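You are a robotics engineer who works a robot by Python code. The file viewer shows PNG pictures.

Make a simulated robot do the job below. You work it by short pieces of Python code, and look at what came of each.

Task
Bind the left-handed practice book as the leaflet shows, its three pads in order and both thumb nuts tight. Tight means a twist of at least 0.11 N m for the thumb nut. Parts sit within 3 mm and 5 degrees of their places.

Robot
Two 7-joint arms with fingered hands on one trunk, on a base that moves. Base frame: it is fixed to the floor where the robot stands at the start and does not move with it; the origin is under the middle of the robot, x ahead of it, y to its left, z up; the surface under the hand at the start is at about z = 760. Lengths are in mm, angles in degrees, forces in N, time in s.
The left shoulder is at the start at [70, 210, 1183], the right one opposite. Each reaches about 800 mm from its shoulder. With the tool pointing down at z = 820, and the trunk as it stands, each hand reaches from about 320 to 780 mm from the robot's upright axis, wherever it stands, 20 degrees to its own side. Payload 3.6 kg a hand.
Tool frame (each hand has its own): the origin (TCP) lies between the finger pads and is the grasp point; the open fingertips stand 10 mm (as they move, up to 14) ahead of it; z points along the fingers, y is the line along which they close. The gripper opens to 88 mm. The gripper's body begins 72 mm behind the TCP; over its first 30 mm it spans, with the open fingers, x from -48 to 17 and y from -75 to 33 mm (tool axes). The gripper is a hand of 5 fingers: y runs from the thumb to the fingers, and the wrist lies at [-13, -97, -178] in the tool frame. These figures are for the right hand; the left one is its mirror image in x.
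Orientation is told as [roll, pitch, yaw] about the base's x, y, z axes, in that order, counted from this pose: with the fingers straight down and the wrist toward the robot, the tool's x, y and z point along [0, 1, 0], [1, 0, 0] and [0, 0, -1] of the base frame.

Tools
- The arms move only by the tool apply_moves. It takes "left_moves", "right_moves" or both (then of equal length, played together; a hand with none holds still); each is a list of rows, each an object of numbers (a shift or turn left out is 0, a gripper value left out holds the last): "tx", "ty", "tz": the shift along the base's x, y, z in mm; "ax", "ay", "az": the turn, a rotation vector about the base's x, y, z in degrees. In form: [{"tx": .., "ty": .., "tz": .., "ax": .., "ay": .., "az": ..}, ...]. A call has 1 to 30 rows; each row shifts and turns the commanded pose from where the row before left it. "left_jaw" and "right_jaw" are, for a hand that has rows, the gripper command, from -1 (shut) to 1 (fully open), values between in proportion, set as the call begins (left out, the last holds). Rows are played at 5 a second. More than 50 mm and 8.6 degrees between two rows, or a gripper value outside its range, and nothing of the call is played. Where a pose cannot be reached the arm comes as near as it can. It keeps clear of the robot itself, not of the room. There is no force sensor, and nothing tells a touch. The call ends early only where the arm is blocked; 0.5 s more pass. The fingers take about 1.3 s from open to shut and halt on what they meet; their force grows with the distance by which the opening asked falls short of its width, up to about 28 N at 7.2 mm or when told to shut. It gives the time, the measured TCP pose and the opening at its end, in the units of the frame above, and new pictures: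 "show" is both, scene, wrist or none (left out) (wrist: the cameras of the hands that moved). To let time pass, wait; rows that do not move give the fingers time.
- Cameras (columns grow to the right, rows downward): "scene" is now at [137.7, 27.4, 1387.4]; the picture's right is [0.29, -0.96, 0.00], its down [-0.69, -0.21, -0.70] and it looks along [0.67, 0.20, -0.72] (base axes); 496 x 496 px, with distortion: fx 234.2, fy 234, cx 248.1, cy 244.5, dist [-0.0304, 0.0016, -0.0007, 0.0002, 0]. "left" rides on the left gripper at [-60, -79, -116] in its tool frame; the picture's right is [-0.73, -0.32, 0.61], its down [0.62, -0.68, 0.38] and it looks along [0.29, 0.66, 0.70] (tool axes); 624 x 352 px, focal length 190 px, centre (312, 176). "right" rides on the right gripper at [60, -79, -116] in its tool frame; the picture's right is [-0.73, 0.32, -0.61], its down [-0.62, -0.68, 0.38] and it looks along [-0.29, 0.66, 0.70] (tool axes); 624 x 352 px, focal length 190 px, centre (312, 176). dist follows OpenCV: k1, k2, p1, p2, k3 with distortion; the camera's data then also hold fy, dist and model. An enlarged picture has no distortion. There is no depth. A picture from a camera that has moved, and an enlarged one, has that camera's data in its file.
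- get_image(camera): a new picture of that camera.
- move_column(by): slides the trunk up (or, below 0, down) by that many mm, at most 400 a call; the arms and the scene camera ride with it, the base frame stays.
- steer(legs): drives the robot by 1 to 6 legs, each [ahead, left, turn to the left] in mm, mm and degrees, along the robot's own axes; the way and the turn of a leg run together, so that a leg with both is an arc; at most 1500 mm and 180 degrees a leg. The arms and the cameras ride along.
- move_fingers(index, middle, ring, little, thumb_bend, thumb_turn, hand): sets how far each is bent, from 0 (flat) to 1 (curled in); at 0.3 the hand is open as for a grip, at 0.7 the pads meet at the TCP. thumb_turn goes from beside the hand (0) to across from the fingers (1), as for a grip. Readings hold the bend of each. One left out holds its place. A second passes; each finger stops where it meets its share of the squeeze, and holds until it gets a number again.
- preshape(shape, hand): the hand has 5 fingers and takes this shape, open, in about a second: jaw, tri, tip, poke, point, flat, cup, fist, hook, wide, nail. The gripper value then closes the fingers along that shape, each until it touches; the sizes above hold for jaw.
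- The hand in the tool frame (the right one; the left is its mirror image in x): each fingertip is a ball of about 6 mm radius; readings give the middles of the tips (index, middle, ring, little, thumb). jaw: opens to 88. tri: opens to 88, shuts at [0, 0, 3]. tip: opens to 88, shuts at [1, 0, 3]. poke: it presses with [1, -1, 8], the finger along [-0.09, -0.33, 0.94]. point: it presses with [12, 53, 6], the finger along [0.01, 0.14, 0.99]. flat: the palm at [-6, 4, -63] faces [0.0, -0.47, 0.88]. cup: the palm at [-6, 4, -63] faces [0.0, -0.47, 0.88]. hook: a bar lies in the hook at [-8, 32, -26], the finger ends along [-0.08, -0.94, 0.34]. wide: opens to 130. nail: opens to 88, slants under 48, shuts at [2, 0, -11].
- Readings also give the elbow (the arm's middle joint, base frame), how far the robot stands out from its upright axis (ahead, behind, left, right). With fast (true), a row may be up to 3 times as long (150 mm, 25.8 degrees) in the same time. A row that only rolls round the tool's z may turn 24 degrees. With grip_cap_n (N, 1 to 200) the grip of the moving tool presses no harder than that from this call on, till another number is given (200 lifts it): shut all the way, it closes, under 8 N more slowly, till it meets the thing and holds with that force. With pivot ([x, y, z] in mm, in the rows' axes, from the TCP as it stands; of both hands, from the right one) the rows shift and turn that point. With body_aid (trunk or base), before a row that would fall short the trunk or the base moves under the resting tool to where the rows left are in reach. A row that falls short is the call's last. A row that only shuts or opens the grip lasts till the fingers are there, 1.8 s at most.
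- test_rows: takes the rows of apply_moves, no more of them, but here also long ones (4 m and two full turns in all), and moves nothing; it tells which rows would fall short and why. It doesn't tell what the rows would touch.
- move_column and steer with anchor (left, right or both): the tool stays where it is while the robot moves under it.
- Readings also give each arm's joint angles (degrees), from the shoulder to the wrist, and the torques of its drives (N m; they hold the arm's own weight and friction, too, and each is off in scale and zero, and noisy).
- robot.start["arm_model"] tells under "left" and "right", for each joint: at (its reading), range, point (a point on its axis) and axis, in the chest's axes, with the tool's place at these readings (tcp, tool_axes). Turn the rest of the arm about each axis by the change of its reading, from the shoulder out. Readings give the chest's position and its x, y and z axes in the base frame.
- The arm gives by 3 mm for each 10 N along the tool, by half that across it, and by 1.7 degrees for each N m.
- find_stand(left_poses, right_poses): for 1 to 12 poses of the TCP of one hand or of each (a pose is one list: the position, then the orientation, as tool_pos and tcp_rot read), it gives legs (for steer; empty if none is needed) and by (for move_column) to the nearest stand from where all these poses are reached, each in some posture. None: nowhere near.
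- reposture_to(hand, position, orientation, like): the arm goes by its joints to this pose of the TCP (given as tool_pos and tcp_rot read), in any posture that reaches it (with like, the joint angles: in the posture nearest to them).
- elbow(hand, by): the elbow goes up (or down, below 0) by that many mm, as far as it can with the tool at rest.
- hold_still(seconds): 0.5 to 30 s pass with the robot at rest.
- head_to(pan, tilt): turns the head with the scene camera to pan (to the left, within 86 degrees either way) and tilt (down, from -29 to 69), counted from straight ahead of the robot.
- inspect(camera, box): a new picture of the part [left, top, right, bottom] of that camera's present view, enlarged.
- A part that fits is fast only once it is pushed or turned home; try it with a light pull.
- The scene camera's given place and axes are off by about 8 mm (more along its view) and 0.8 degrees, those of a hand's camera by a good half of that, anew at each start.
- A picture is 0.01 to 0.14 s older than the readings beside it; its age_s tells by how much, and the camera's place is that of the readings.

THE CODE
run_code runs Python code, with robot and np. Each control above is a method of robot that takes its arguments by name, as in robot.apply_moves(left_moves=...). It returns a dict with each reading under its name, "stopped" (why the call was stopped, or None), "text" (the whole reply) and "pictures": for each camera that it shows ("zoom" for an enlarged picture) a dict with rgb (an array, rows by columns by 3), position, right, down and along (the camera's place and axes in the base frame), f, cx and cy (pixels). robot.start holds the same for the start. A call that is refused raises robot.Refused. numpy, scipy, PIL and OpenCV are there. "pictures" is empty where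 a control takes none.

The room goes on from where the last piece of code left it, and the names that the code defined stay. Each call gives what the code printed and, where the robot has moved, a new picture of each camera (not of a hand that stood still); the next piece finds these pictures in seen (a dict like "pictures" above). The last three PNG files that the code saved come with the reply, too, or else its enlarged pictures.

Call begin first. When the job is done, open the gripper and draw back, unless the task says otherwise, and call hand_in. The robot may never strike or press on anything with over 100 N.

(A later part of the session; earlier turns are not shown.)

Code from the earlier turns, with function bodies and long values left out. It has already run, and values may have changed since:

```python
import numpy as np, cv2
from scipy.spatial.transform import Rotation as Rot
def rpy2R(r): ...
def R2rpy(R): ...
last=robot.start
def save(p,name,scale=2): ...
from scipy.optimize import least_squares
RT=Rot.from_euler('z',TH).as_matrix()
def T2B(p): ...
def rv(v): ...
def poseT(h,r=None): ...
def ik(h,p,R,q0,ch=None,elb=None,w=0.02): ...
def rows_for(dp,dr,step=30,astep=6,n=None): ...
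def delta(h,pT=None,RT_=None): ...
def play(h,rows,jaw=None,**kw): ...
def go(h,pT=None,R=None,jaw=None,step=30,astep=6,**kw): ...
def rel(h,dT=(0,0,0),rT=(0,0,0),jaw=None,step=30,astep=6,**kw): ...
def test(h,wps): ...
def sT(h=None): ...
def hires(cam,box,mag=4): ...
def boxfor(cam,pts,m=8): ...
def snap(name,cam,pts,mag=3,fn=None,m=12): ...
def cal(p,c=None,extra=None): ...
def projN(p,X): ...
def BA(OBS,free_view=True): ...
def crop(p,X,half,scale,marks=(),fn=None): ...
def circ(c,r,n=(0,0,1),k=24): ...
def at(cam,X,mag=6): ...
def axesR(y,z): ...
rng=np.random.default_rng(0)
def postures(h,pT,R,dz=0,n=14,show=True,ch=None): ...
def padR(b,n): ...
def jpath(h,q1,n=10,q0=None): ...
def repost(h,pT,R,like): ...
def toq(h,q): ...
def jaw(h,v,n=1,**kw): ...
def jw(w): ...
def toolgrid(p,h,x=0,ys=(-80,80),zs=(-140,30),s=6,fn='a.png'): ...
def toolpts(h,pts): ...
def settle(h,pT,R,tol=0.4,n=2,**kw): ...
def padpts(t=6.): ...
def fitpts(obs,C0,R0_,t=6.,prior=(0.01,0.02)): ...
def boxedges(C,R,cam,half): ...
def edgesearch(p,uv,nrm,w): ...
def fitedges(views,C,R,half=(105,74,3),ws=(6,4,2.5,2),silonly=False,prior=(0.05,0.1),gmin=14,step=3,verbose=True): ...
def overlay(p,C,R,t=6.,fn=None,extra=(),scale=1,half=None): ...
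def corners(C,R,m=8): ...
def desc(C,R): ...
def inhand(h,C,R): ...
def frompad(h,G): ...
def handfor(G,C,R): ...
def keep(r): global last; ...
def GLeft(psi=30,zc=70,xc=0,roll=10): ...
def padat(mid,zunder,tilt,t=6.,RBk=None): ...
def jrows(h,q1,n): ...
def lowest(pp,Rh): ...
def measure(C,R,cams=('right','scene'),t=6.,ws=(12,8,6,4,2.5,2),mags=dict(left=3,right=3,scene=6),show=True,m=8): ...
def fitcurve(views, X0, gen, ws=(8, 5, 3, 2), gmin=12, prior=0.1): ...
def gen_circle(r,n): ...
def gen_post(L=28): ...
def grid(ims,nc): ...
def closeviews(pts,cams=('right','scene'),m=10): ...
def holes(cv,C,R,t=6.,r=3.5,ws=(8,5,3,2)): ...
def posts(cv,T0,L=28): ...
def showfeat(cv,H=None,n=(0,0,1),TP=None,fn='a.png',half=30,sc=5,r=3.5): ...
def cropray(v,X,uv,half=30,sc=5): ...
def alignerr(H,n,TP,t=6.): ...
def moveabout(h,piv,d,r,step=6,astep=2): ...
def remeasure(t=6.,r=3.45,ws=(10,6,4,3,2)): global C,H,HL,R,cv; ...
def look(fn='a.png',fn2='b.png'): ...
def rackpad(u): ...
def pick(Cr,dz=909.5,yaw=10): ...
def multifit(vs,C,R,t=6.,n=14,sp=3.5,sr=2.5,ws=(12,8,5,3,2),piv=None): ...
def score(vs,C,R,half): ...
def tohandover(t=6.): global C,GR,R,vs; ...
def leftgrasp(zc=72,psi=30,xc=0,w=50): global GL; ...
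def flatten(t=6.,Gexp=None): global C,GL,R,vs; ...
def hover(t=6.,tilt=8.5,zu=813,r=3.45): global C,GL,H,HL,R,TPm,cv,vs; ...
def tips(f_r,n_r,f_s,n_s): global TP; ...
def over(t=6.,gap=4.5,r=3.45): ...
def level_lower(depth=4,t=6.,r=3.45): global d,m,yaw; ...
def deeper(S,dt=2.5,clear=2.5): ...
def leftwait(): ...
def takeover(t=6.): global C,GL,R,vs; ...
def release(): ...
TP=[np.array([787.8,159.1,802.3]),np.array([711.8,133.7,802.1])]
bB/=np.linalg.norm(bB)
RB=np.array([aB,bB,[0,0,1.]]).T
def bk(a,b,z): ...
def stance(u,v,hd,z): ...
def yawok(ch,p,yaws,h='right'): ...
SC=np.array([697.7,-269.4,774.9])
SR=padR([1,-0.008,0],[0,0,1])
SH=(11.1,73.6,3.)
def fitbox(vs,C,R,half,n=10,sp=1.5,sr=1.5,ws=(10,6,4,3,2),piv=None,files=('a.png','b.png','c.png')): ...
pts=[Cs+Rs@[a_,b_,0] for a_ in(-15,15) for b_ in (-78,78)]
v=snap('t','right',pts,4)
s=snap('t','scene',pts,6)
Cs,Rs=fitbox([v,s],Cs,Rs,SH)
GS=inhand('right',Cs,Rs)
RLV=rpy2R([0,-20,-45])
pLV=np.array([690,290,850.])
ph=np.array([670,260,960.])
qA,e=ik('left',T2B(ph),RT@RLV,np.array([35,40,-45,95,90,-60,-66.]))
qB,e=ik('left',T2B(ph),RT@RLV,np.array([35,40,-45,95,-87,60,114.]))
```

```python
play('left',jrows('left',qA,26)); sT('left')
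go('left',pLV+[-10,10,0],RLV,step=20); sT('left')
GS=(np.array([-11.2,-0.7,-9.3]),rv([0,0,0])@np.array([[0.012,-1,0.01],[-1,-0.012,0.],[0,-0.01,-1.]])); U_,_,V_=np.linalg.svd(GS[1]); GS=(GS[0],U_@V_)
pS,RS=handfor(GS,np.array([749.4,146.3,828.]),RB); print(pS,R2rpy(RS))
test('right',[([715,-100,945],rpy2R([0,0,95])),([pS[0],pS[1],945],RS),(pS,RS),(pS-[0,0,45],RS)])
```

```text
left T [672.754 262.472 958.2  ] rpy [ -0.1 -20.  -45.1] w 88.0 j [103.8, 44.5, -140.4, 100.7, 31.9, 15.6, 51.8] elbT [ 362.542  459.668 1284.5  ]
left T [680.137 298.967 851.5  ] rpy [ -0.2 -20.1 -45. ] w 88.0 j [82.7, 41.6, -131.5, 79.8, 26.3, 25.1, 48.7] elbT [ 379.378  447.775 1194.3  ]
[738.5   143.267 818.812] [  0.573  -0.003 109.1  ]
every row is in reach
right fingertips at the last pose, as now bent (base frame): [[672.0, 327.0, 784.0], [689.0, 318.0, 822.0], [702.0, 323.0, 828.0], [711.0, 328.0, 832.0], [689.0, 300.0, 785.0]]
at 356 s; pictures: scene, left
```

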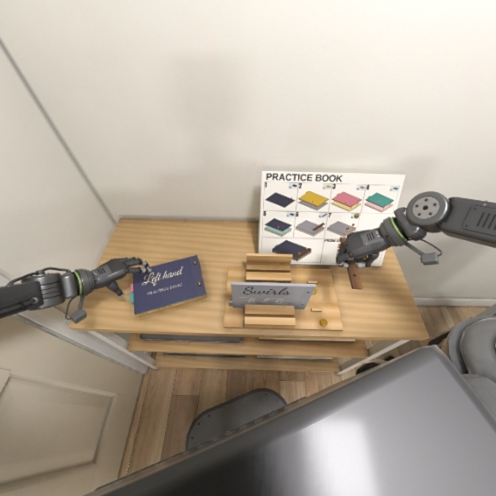

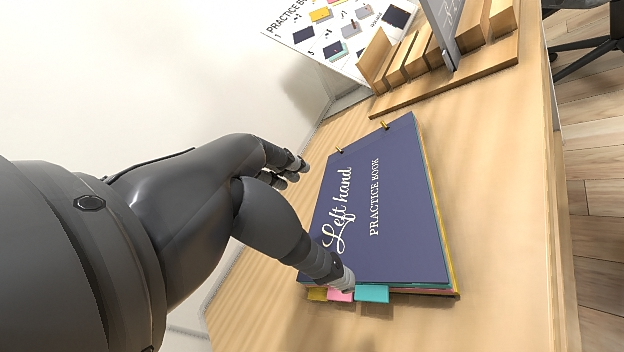

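```python
go('right',[715,-100,945],rpy2R([0,0,95]),step=20,astep=3); go('right',[pS[0],pS[1],945],RS,step=20,astep=3); go('right',pS+[0,0,2],RS,step=15); sT('right')
Cs,Rs=frompad('right',GS); pts=[Cs+Rs@[a_,b_,0] for a_ in(-15,15) for b_ in (-78,78)]+[TP[0]-[0,0,20],TP[1]-[0,0,20]]
vs=[snap('t',c,pts,m_) for c,m_ in (('right',4),('scene',6),('left',6))]
for v,fn in zip(vs,['a.png','b.png','c.png']): overlay(v,Cs,Rs,fn=fn,half=SH,extra=[circ(Cs+Rs@[0,b_,3],3.5,Rs[:,2],10) for b_ in (40,-40)]+[circ(T,1.5,k=6) for T in TP],scale=1 if v['cam']=='right' else 2)
```

```text
right T [737.531 141.673 823.1  ] rpy [  0.7   0.2 109.2] w 19.0 j [62.6, 21.8, -91.0, 65.3, 104.4, -45.3, -59.3] elbT [ 657.354 -186.888 1113.2  ]
at 365 s; pictures: scene, right, a.png, b.png, c.png
```

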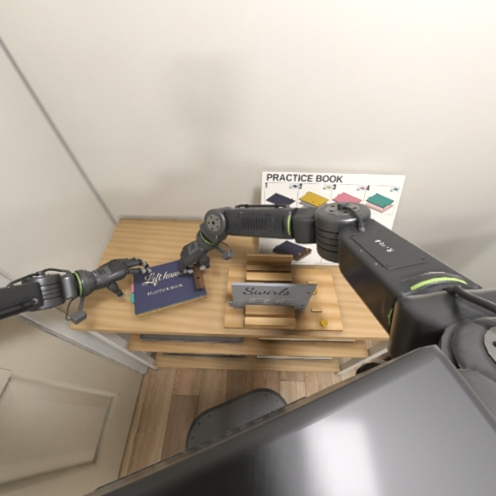

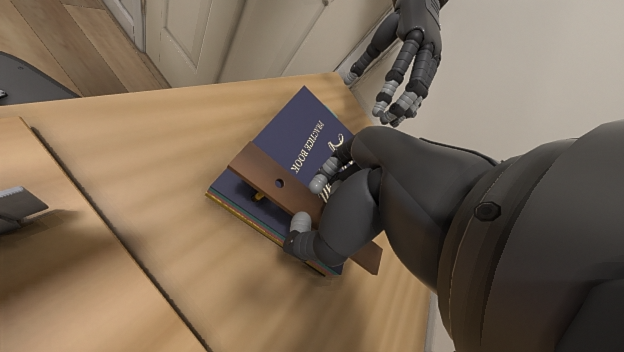

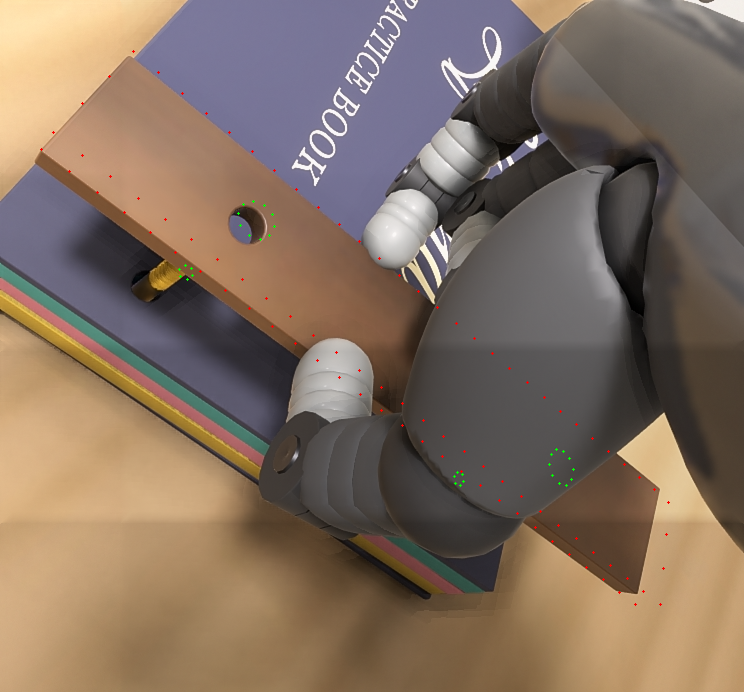

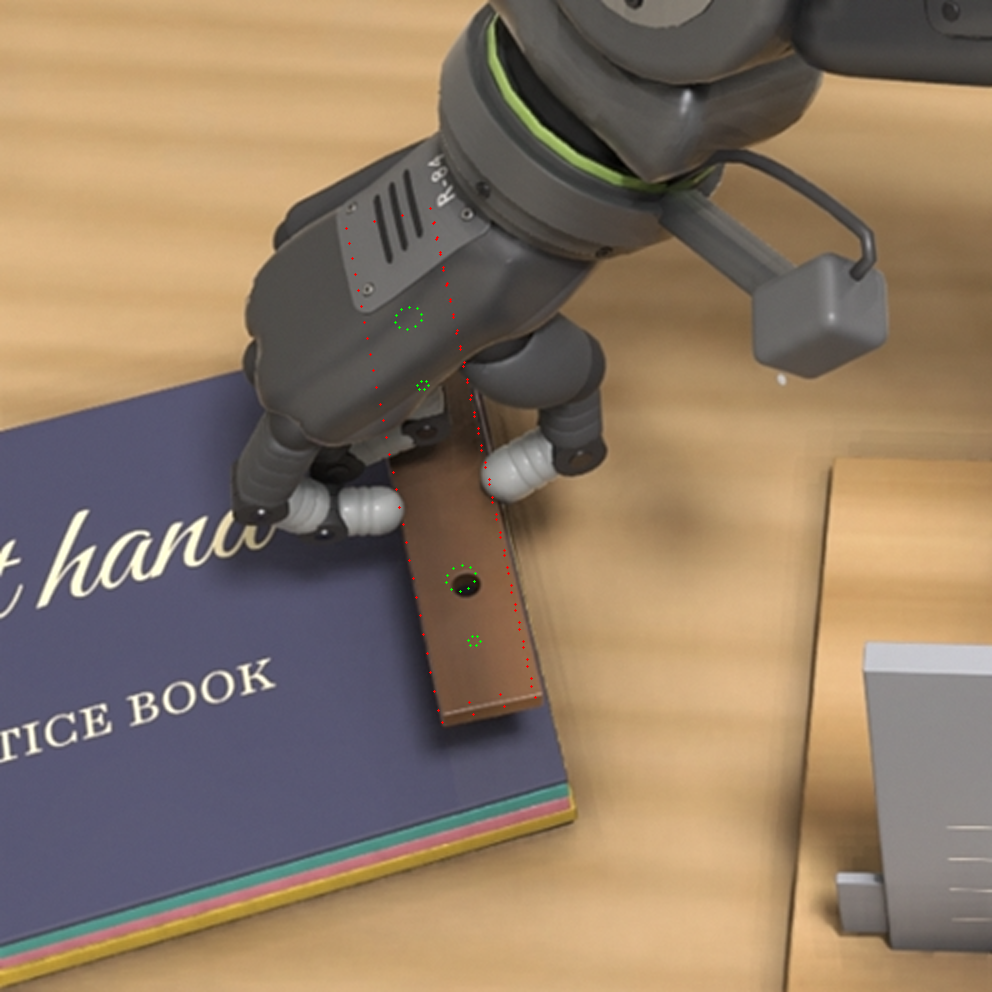

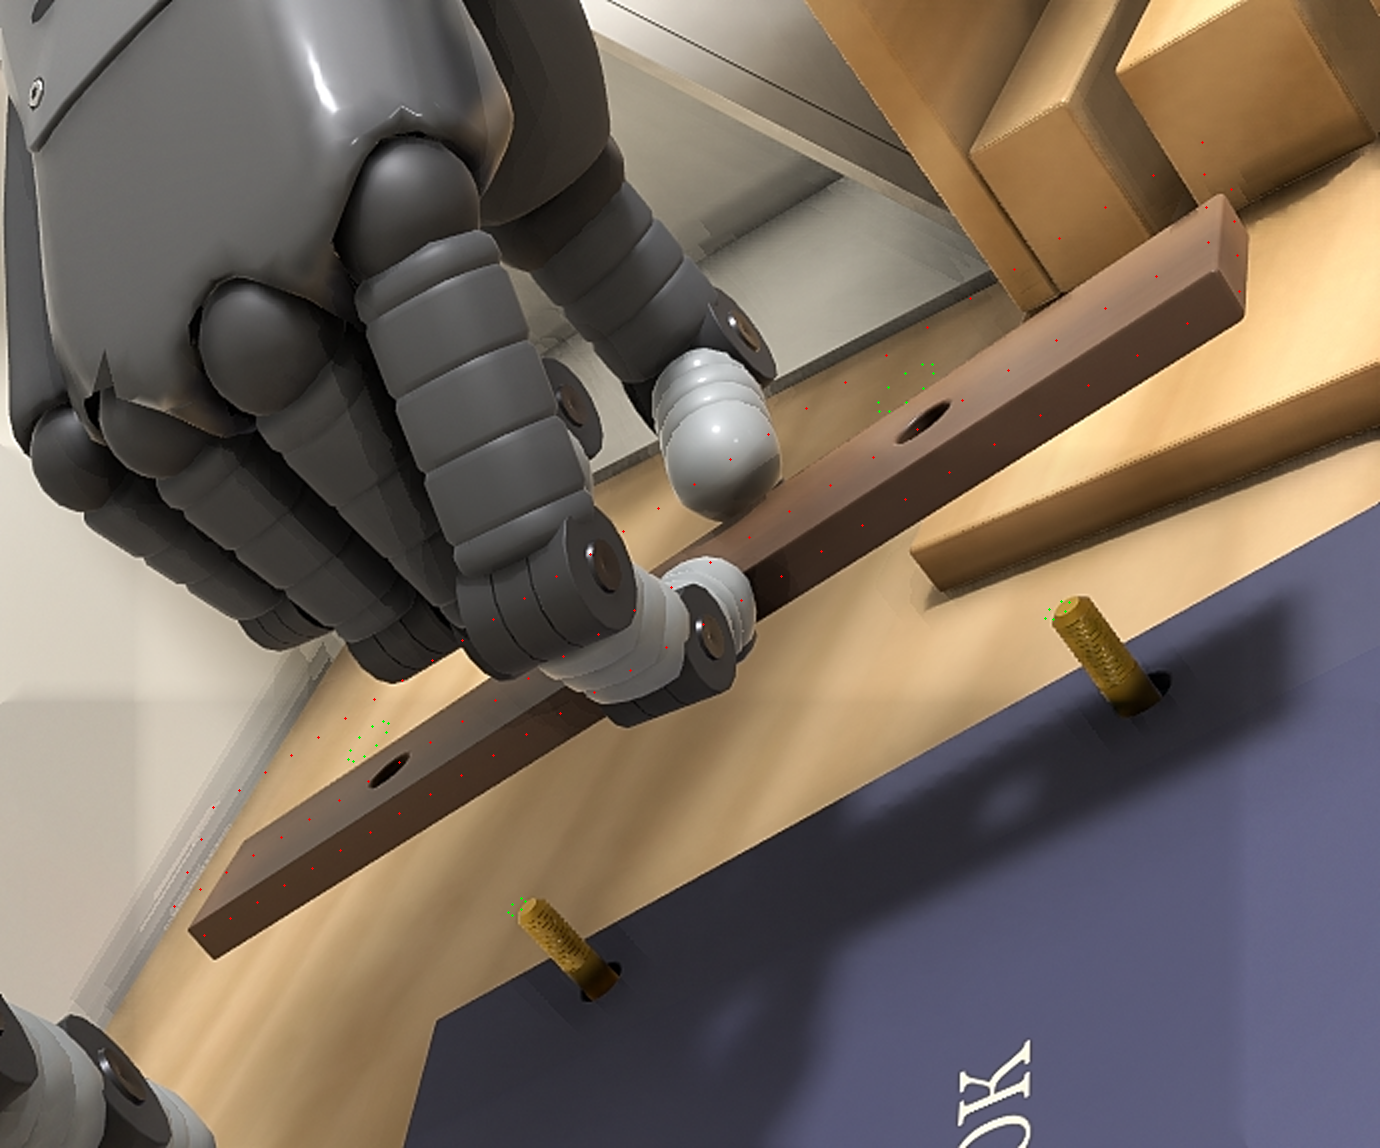

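```python
rel('right',[0,0,-11],step=5); sT('right')
Cs,Rs=frompad('right',GS); pts=[Cs+Rs@[a_,b_,0] for a_ in(-15,15) for b_ in (-78,78)]+[TP[0]-[0,0,20],TP[1]-[0,0,20]]
vs=[snap('t',c,pts,m_) for c,m_ in (('right',6),('scene',6),('left',6))]
for v,fn in zip(vs,['a.png','b.png','c.png']): save(v,fn,1 if v['cam']=='right' else 2)
```

```text
right T [737.381 143.564 811.7  ] rpy [  0.6   0.  109.3] w 19.0 j [61.3, 20.7, -90.4, 62.9, 104.6, -45.1, -61.2] elbT [ 650.795 -182.586 1103.   ]
at 366 s; pictures: scene, right, a.png, b.png, c.png
```

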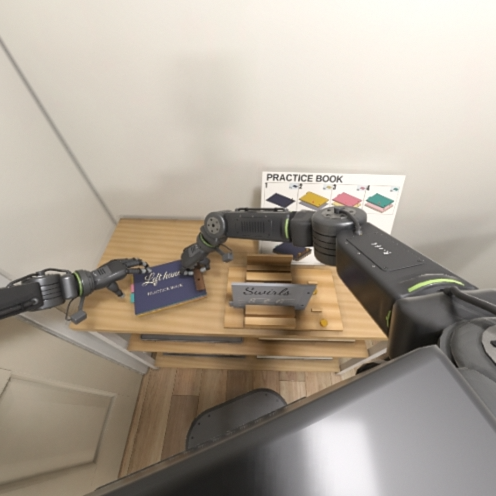

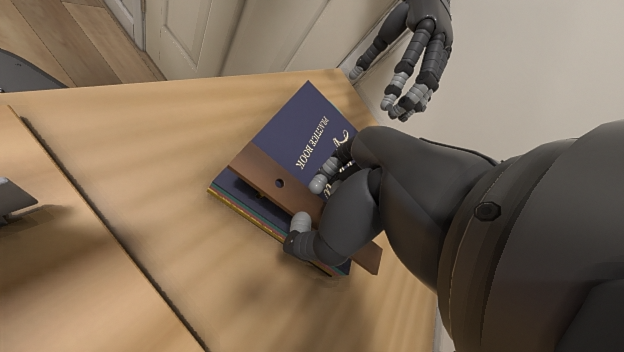

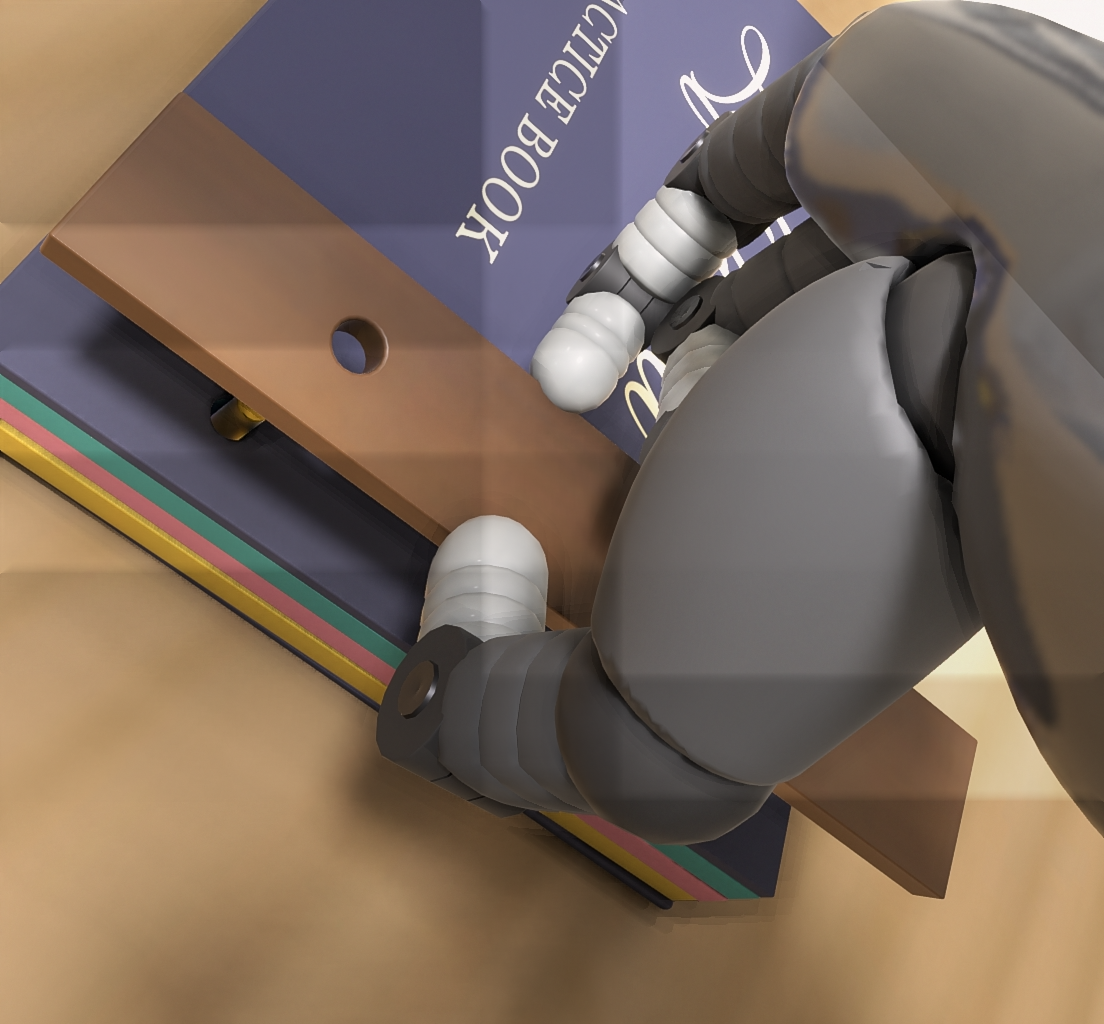

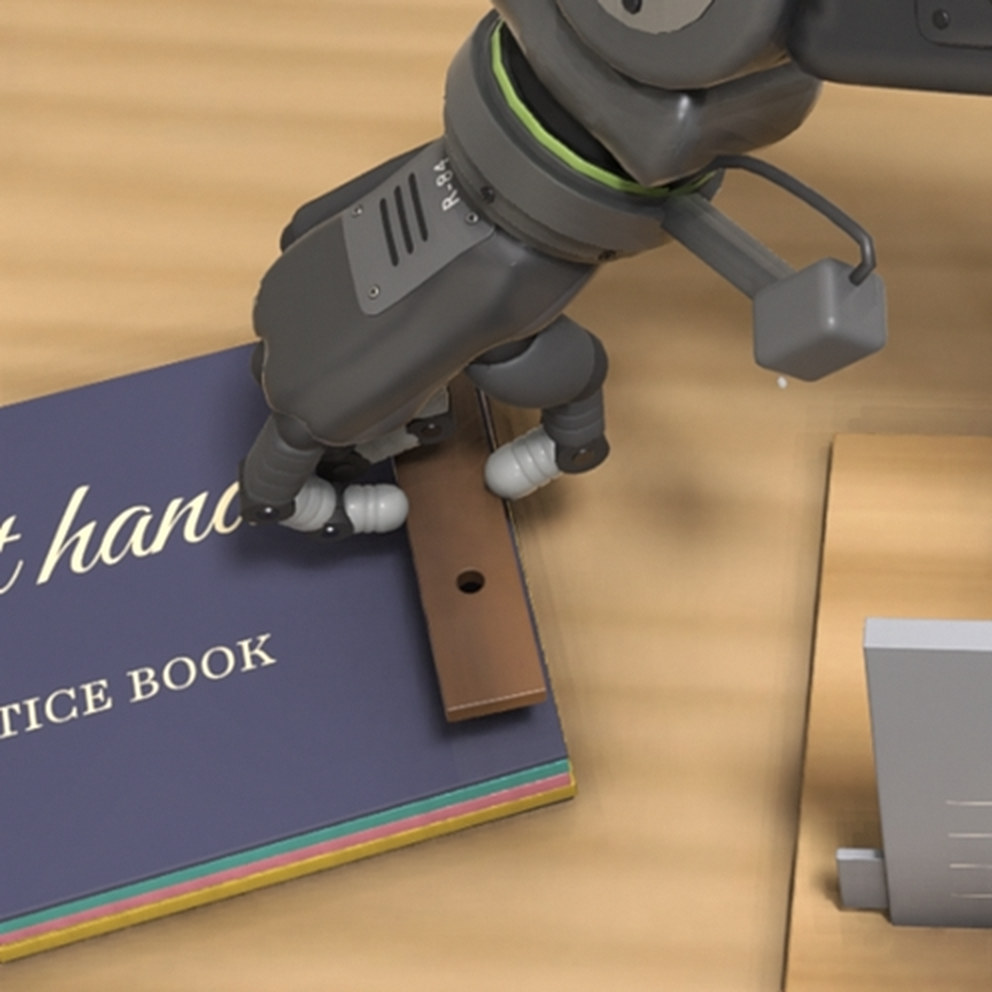

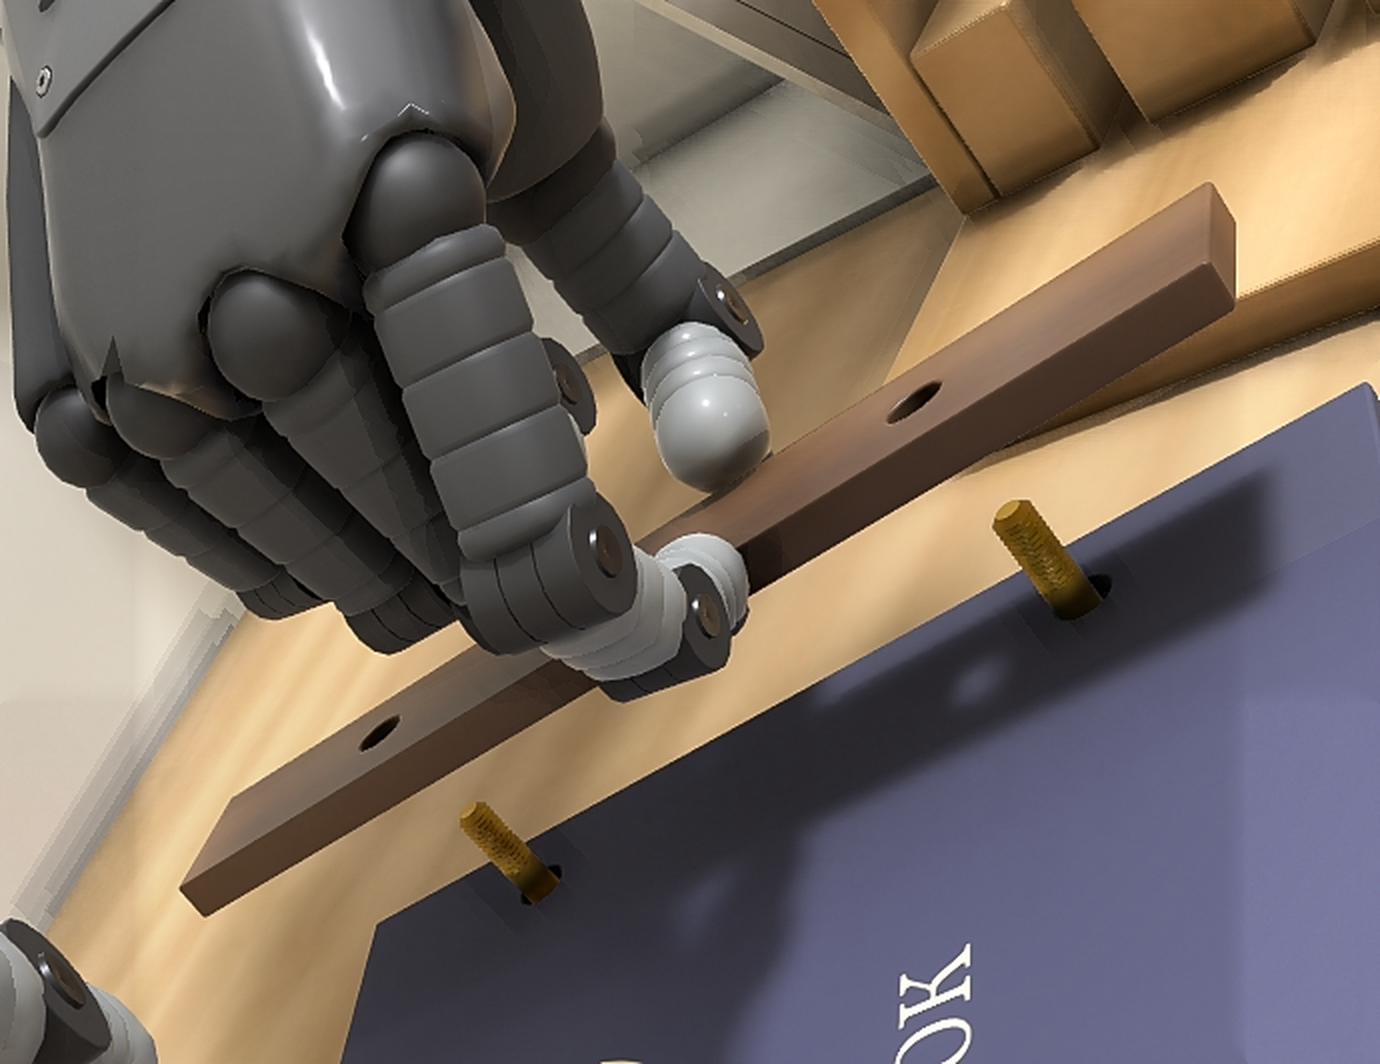

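```python
def stripBA(vs,obs,scales,lines,Cs,Rs,TP):
    def model(x):
        C_=Cs+x[:3]; R_=rv(x[3:6])@Rs; w=x[6]; D={}
        for n,(a_,b_) in dict(NL=(-1,-1),NR=(1,-1),FL=(-1,1),FR=(1,1)).items():
            for k,z in (('t',2.8),('b',-2.8)): D[n+k]=C_+R_@[a_*w,b_*73.8,z]
        D['hn']=C_+R_@[0,-40,3]; D['hf']=C_+R_@[0,40,3]
        D['tn']=x[7:10]; D['tf']=x[7:10]+80*np.array([np.cos(np.radians(x[10])),np.sin(np.radians(x[10])),0])+[0,0,x[11]]
        D['cNR']=x[12:15]; D['cFR']=x[15:18]
        return C_,R_,D
    c0=np.r_[bk(105,-74,784),bk(105,74,784)]
    def f(x):
        C_,R_,D=model(x); e=[]
        for i,(v,o,s) in enumerate(zip(vs,obs,scales)):
            q=cal(v,extra=x[18+6*i:24+6*i]); k=2.0 if v['cam']=='scene' else 1.0
            for n,uv in o.items(): e+=list(k*(projN(q,D[n])[0]-((np.array(uv)+0.5)/s-0.5))/(0.7 if n[0] in 'ht' else 1.5))
            for n,uv in lines[i]:
                A,B=projN(q,np.array([D[n],D[n]-[0,0,20]])); d_=(B-A)/np.linalg.norm(B-A); p_=(np.array(uv)+0.5)/s-0.5-A; e.append(k*(p_[0]*d_[1]-p_[1]*d_[0]))
            e+=list(x[18+6*i:24+6*i]/[1,1,1,.2,.2,.2])
        e+=[x[11]/0.4,(x[9]-802.4)/1.5,(x[14]-x[9]+18.4)/0.7,(x[17]-x[9]+18.4)/0.7,(np.linalg.norm(x[12:15]-x[15:18])-147.2)/0.5]+list((x[12:18]-c0)/5)
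        return np.array(e)
    x0=np.r_[np.zeros(6),11.5,TP[1],18.4,0,c0,np.zeros(6*len(vs))]
    s=least_squares(f,x0,loss='soft_l1',f_scale=1.5); C_,R_,D=model(s.x); print('rms',np.sqrt(np.mean(s.fun**2)),'w',s.x[6]); desc(C_,R_); print(s.x[18:].reshape(-1,6))
    print('tips',D['tf'],D['tn'])
    for h,t in (('hf','tf'),('hn','tn')): print('post - hole(underside)',D[t]-(D[h]-6*R_[:,2]))
    return C_,R_,D
Cs,Rs,D=stripBA(vs,[dict(NLt=(183,92),NRt=(45,237),hn=(360,345),FLt=(977,741),FRt=(944,898),cFR=(773,896)),
 dict(NLt=(447,709),NRt=(545,688),hn=(470,581),NLb=(449,722),NRb=(546,702),cNR=(568,755)),
 dict(NLt=(1212,261),NLb=(1235,305),NRt=(1208,181),FLt=(179,887),FLb=(206,917),FRt=(231,798),hn=(914,402),hf=(379,733),tn=(1008,513),tf=(471,813),cFR=(377,924),cNR=(1368,382))],[1,2,2],
 [[('tn',(229,426)),('tn',(252,410))],[],[('tn',(1077,603)),('tf',(540,889))]],Cs,Rs,TP)
```

```text
rms 0.8516323779160654 w 11.860935355089437
C [749.616 145.419 816.508] a [ 0.331 -0.933 -0.142] b [ 0.942  0.335 -0.003] n [ 0.051 -0.133  0.99 ]
[[-0.099  1.357  0.306 -0.087 -0.066  0.124]
 [ 0.118  0.013 -0.046  0.037  0.061 -0.031]
 [-0.253  0.08  -1.251 -0.022 -0.04   0.048]]
tips [786.022 158.021 801.975] [710.185 132.549 802.237]
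post - hole(underside) [ -1.128  -1.209 -11.44 ]
post - hole(underside) [ -1.595   0.142 -11.426]
at 366 s; pictures: none, as the robot has not moved
```

```python
TP=[D['tf'].copy(),D['tn'].copy()]; SH=(11.8,73.8,3.)
GS=inhand('right',Cs,Rs)
piv=Cs-3*Rs[:,2]; d=(TP[0]+TP[1])/2-piv; d[2]+=3.5
rr=np.degrees(Rot.from_matrix(rv([0,0,-1.0])@rv(-5.5*bB)).as_rotvec())
moveabout('right',piv,d,rr,step=3,astep=1.5); sT('right')
Cs,Rs=frompad('right',GS); pts=[Cs+Rs@[a_,b_,0] for a_ in(-15,15) for b_ in (-78,78)]+[TP[0]-[0,0,20],TP[1]-[0,0,20]]
vs=[snap('t',c,pts,m_) for c,m_ in (('right',6),('scene',6),('left',6))]
for v,fn in zip(vs,['a.png','b.png','c.png']): save(v,fn,1 if v['cam']=='right' else 2)
```

```text
right T [735.711 142.226 804.1  ] rpy [  0.5   5.6 108.1] w 19.0 j [63.3, 18.5, -94.5, 62.4, 99.6, -45.3, -53.5] elbT [ 655.225 -168.848 1111.   ]
at 367 s; pictures: scene, right, a.png, b.png, c.png
```

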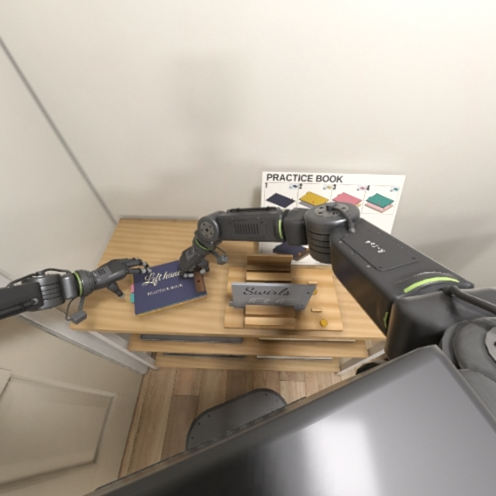

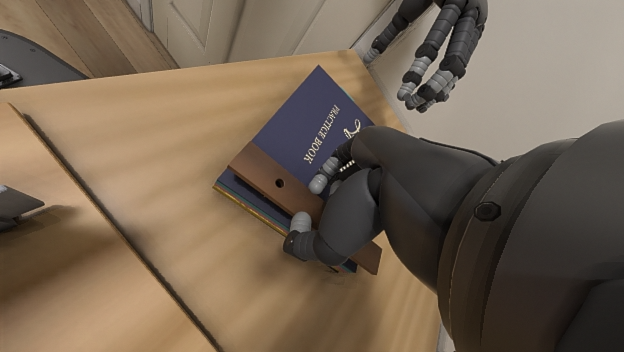

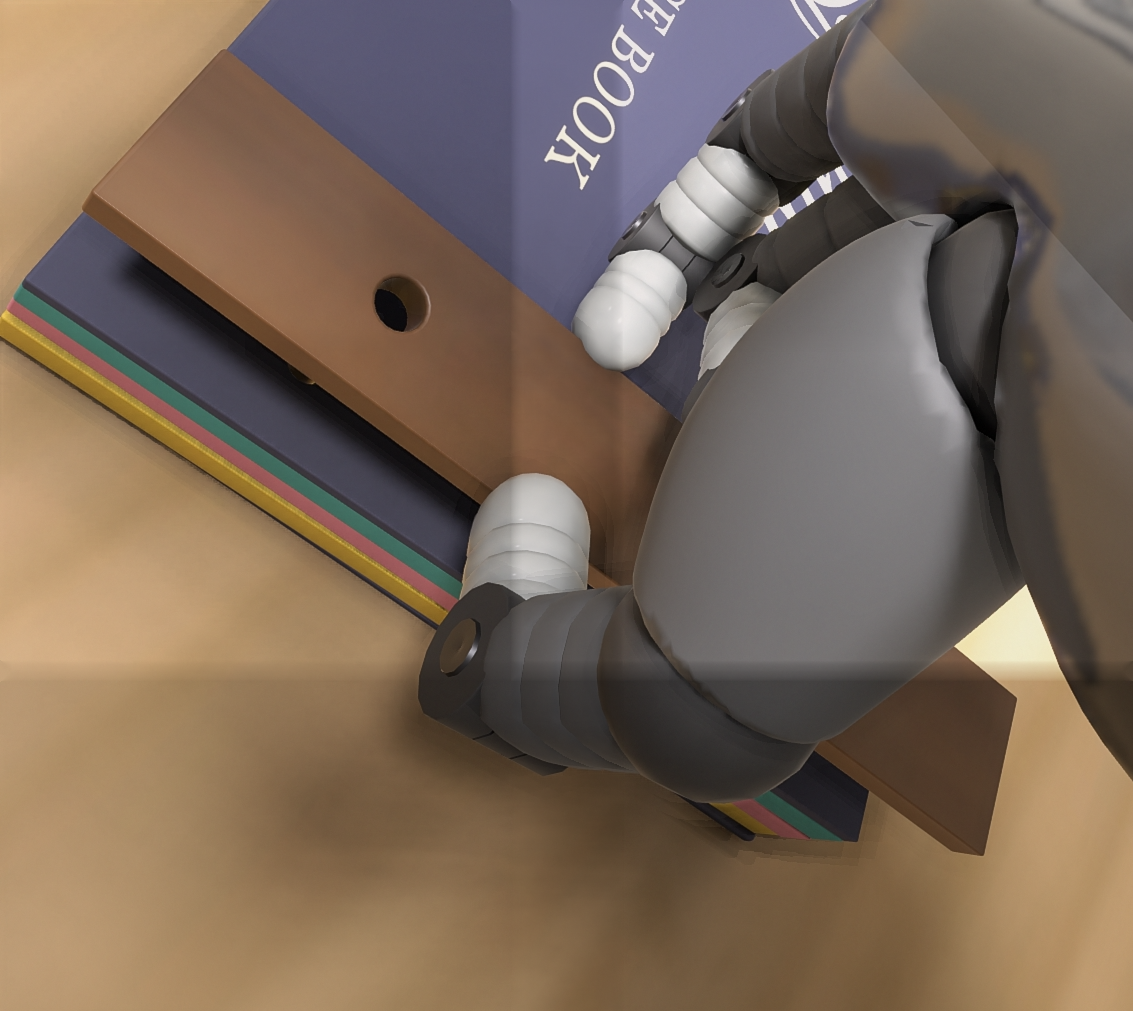

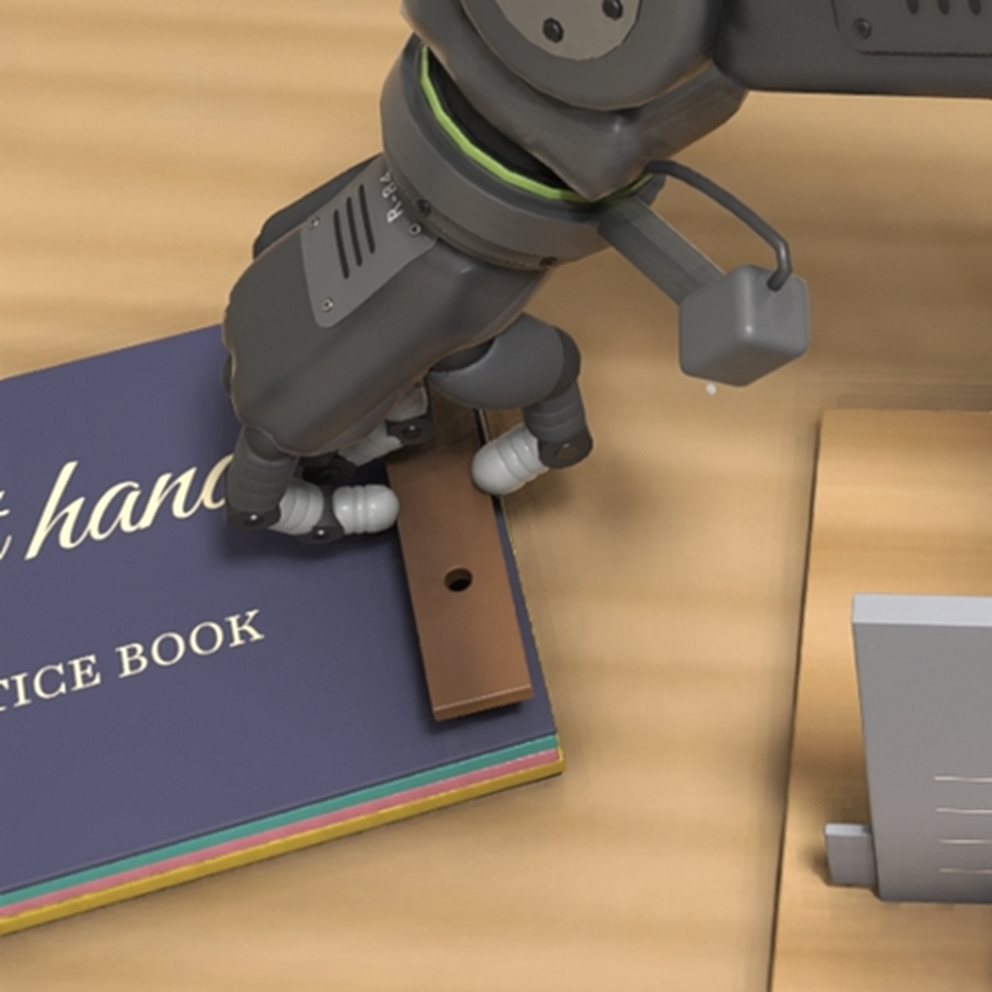

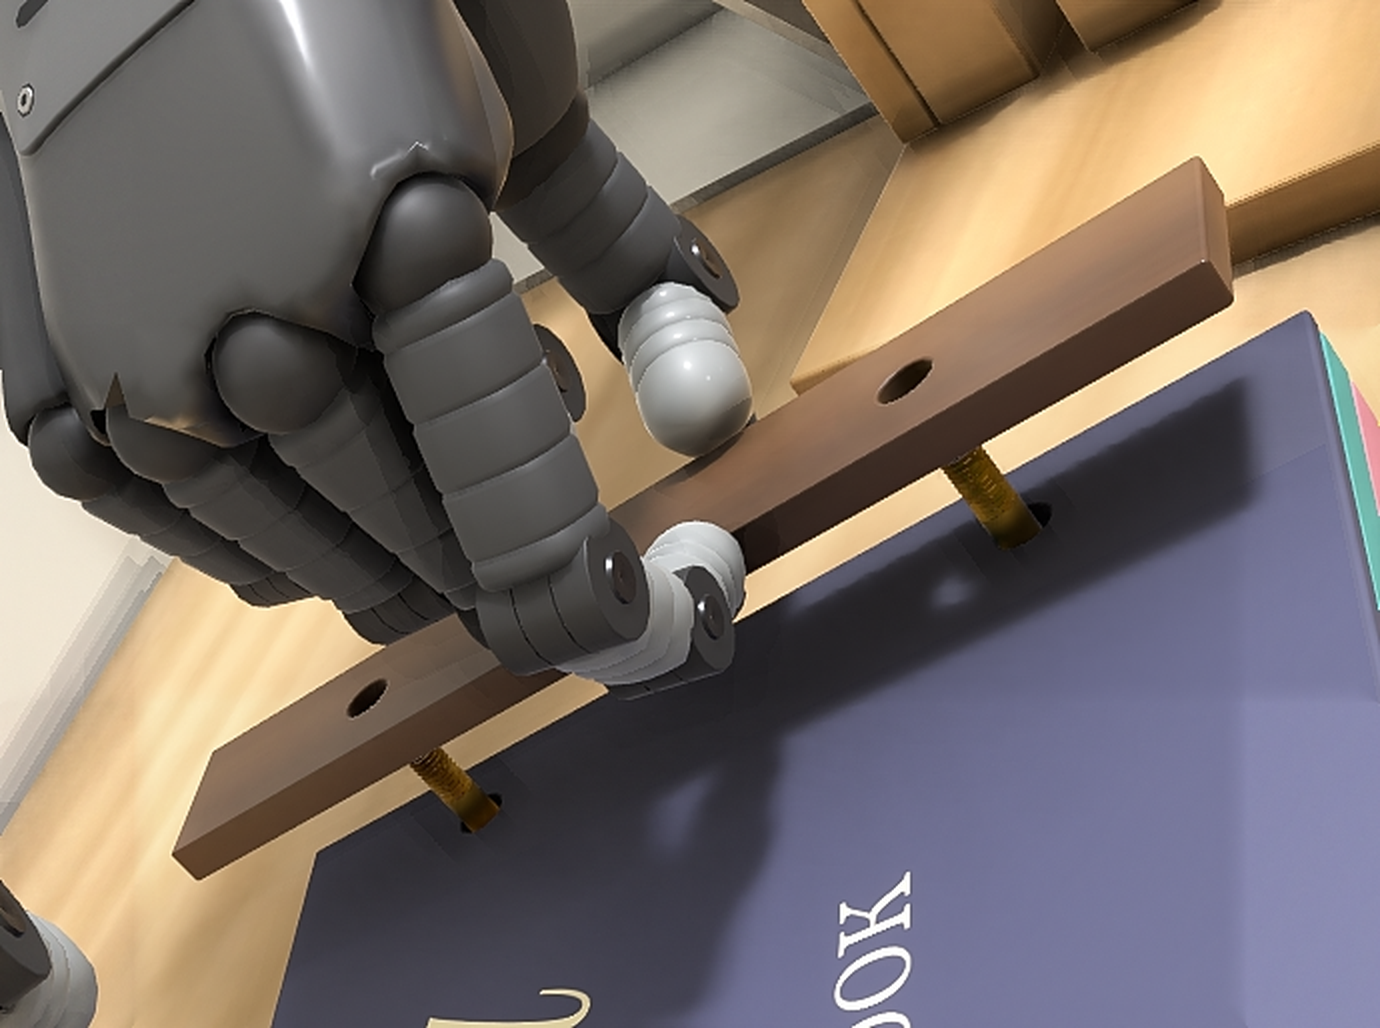

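```python
def stripfit(vs,obs,scales,Cs,Rs,D0,w=11.86):
    def model(x):
        C_=Cs+x[:3]; R_=rv(x[3:6])@Rs; D=dict(D0)
        for n,(a_,b_) in dict(NL=(-1,-1),NR=(1,-1),FL=(-1,1),FR=(1,1)).items():
            for k,z in (('t',2.8),('b',-2.8)): D[n+k]=C_+R_@[a_*w,b_*73.8,z]
        D['hn']=C_+R_@[0,-40,3]; D['hf']=C_+R_@[0,40,3]
        return C_,R_,D
    def f(x):
        C_,R_,D=model(x); e=[]
        for i,(v,o,s) in enumerate(zip(vs,obs,scales)):
            q=cal(v,extra=x[6+6*i:12+6*i]); k=2.0 if v['cam']=='scene' else 1.0
            for n,uv in o.items(): e+=list(k*(projN(q,D[n])[0]-((np.array(uv)+0.5)/s-0.5))/(0.7 if n[0] in 'ht' else 1.5))
            e+=list(x[6+6*i:12+6*i]/[1,1,1,.2,.2,.2])
        return np.array(e)
    s=least_squares(f,np.zeros(6+6*len(vs)),loss='soft_l1',f_scale=1.5); C_,R_,D=model(s.x); print('rms',np.sqrt(np.mean(s.fun**2))); desc(C_,R_)
    for h,t in (('hf','tf'),('hn','tn')): print('post - hole(underside)',D[t]-(D[h]-6*R_[:,2]))
    return C_,R_
Cs,Rs=stripfit(vs,[dict(NLt=(225,50),NRt=(87,195),hn=(402,303),FLt=(1018,699),FRt=(984,855),cFR=(857,840),cNR=(22,282)),
 dict(NLt=(434,708),NRt=(531,686),hn=(458,579),NLb=(436,721),NRb=(532,700),cNR=(557,731)),
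 dict(NLt=(1207,258),NLb=(1231,303),NRt=(1197,155),FLt=(172,854),FLb=(199,881),FRt=(212,751),hn=(905,381),hf=(367,697),tn=(948,442),tf=(411,742),cFR=(317,853),cNR=(1308,311))],[1,2,2],Cs,Rs,D)
```

```text
rms 0.7694606983650948
C [748.009 145.484 808.523] a [ 0.319 -0.946 -0.053] b [ 0.947  0.32  -0.006] n [ 0.023 -0.048  0.999]
post - hole(underside) [ 0.186 -0.41  -3.304]
post - hole(underside) [ 0.14  -0.276 -3.538]
at 367 s; pictures: none, as the robot has not moved
```

```python
rel('right',[0.15,-0.3,-11],step=2.5); sT('right')
vs=[snap('t',c,pts,m_) for c,m_ in (('right',4),('scene',6),('left',6))]
for v,fn in zip(vs,['a.png','b.png','c.png']): save(v,fn,1)
```

```text
right T [735.834 141.475 792.9  ] rpy [  0.7   5.8 108.2] w 19.0 j [62.1, 17.7, -94.1, 60.4, 99.8, -45.1, -55.1] elbT [ 652.174 -170.771 1107.8  ]
at 369 s; pictures: scene, right, a.png, b.png, c.png
```

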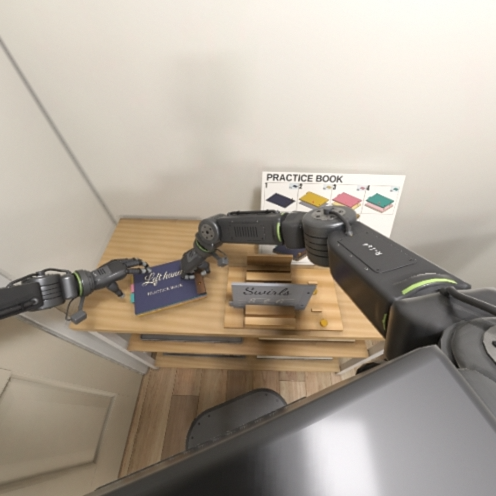

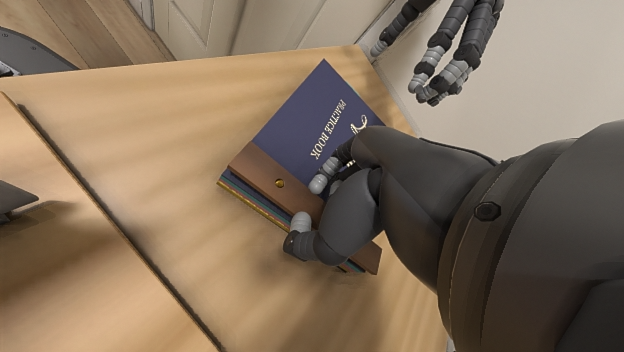

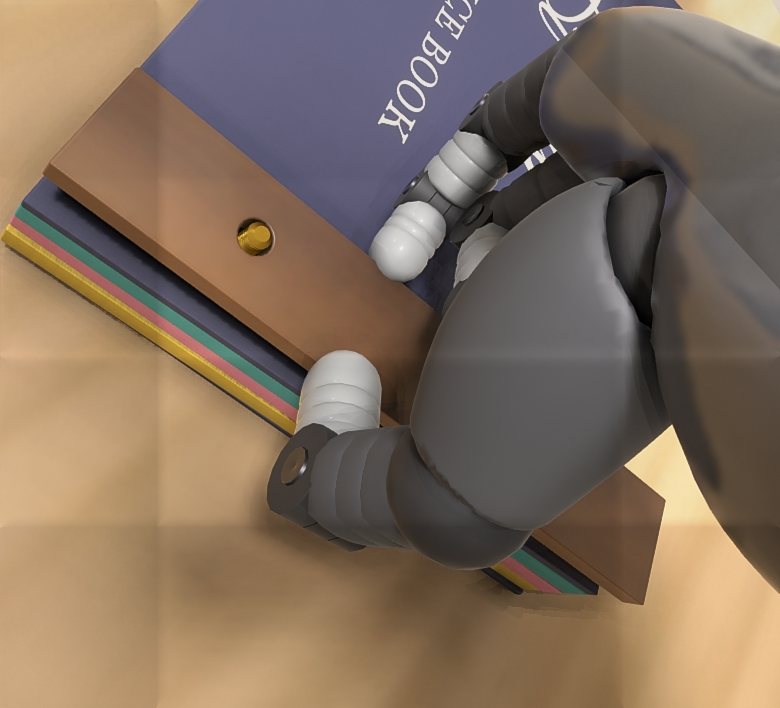

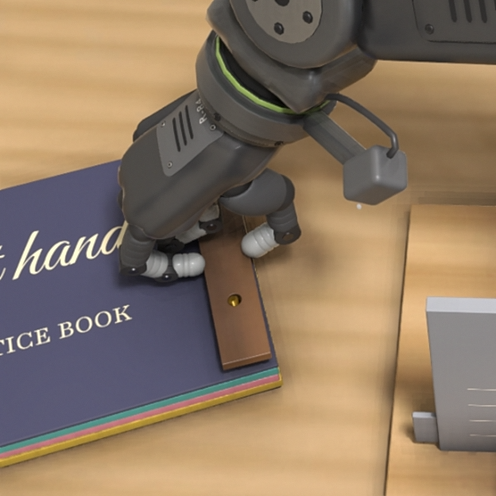

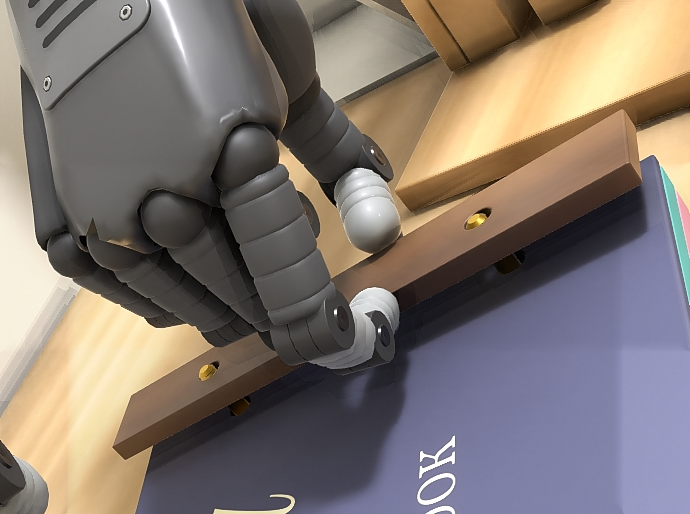

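```python
print(poseT('right')); print(poseT('left'))
print({k:v for k,v in last.items() if k not in('pictures',)}.keys())
print(last['text'])
```

```text
(array([735.834, 141.475, 792.9  ]), array([[-0.95 , -0.311,  0.02 ],
       [-0.311,  0.945, -0.1  ],
       [ 0.012, -0.101, -0.995]]))
(array([679.138, 300.759, 850.2  ]), array([[ 0.708,  0.664,  0.242],
       [ 0.707, -0.664, -0.244],
       [-0.002,  0.344, -0.939]]))
dict_keys(['stopped', 'text', 'time', 'left_tool_pos', 'left_tcp_rot', 'left_grip_width', 'left_shape', 'left_bend', 'left_fingertips', 'left_joint angles', 'left_joint torques', 'left_elbow', 'right_tool_pos', 'right_tcp_rot', 'right_grip_width', 'right_shape', 'right_bend', 'right_fingertips', 'right_joint angles', 'right_joint torques', 'right_elbow', "right joints allow a turn about the tool's z of", 'trunk travel left (down, up)', 'robot x, y, heading', 'stands out', 'chest position', 'chest axes', 'head pan, tilt'])
time: 368.7
left_tool_pos: [587.0, 455.1, 850.2]
left_tcp_rot: [-0.1, -20.1, -31.1]
left_grip_width: 88.0
left_shape: jaw
left_bend: [0.29, 0.3, 0.3, 0.3, 0.29, 0.97]
left_fingertips: [[-5.5, 50.2, 1.8], [8.9, 50.2, 2.5], [23.3, 50.6, 0.3], [35.8, 49.0, -16.1], [0.6, -50.2, 0.9]]
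left_joint angles: [82.4, 41.8, -131.3, 80.1, 26.3, 24.8, 48.2]
left_joint torques: [13.04, 1.22, 5.46, -0.03, 0.26, 0.52, 0.03]
left_elbow: [256.6, 528.7, 1196.4]
right_tool_pos: [680.3, 314.1, 792.9]
right_tcp_rot: [0.7, 5.8, 122.1]
right_grip_width: 19.0
right_shape: nail
right_bend: [0.72, 1.0, 1.0, 1.0, 0.5, 1.0]
right_fingertips: [[2.8, 15.0, -9.0], [-7.3, -1.9, -47.9], [-21.1, -5.1, -53.8], [-30.8, -4.9, -58.1], [1.6, -16.3, -10.4]]
right_joint angles: [62.1, 17.7, -94.1, 60.4, 99.8, -45.1, -55.1]
right_joint torques: [14.72, -0.51, 4.6, 1.44, 0.22, 0.2, 0.14]
right_elbow: [674.1, -9.1, 1107.8]
right joints allow a turn about the tool's z of: [20.0, -30.0]
trunk travel left (down, up): [-786.0, 154.0]
robot x, y, heading: [240.9, 26.4, 35.7]
stands out: [591.0, 267.0, 476.0, 344.0]
chest position: [242.5, 27.3, 1247.8]
chest axes: [[0.814, 0.5809, -0.0034], [-0.5809, 0.814, -0.0007], [0.0024, 0.0025, 1.0]]
head pan, tilt: [-19.9, 51.9]
at 369 s; pictures: none, as the robot has not moved
```

```python
v=snap('x','left',pts,4,'a.png'); v=snap('y','right',pts,4,'b.png'); v=snap('z','scene',pts,5,'c.png')
```

```text
at 369 s; pictures: a.png, b.png, c.png
```

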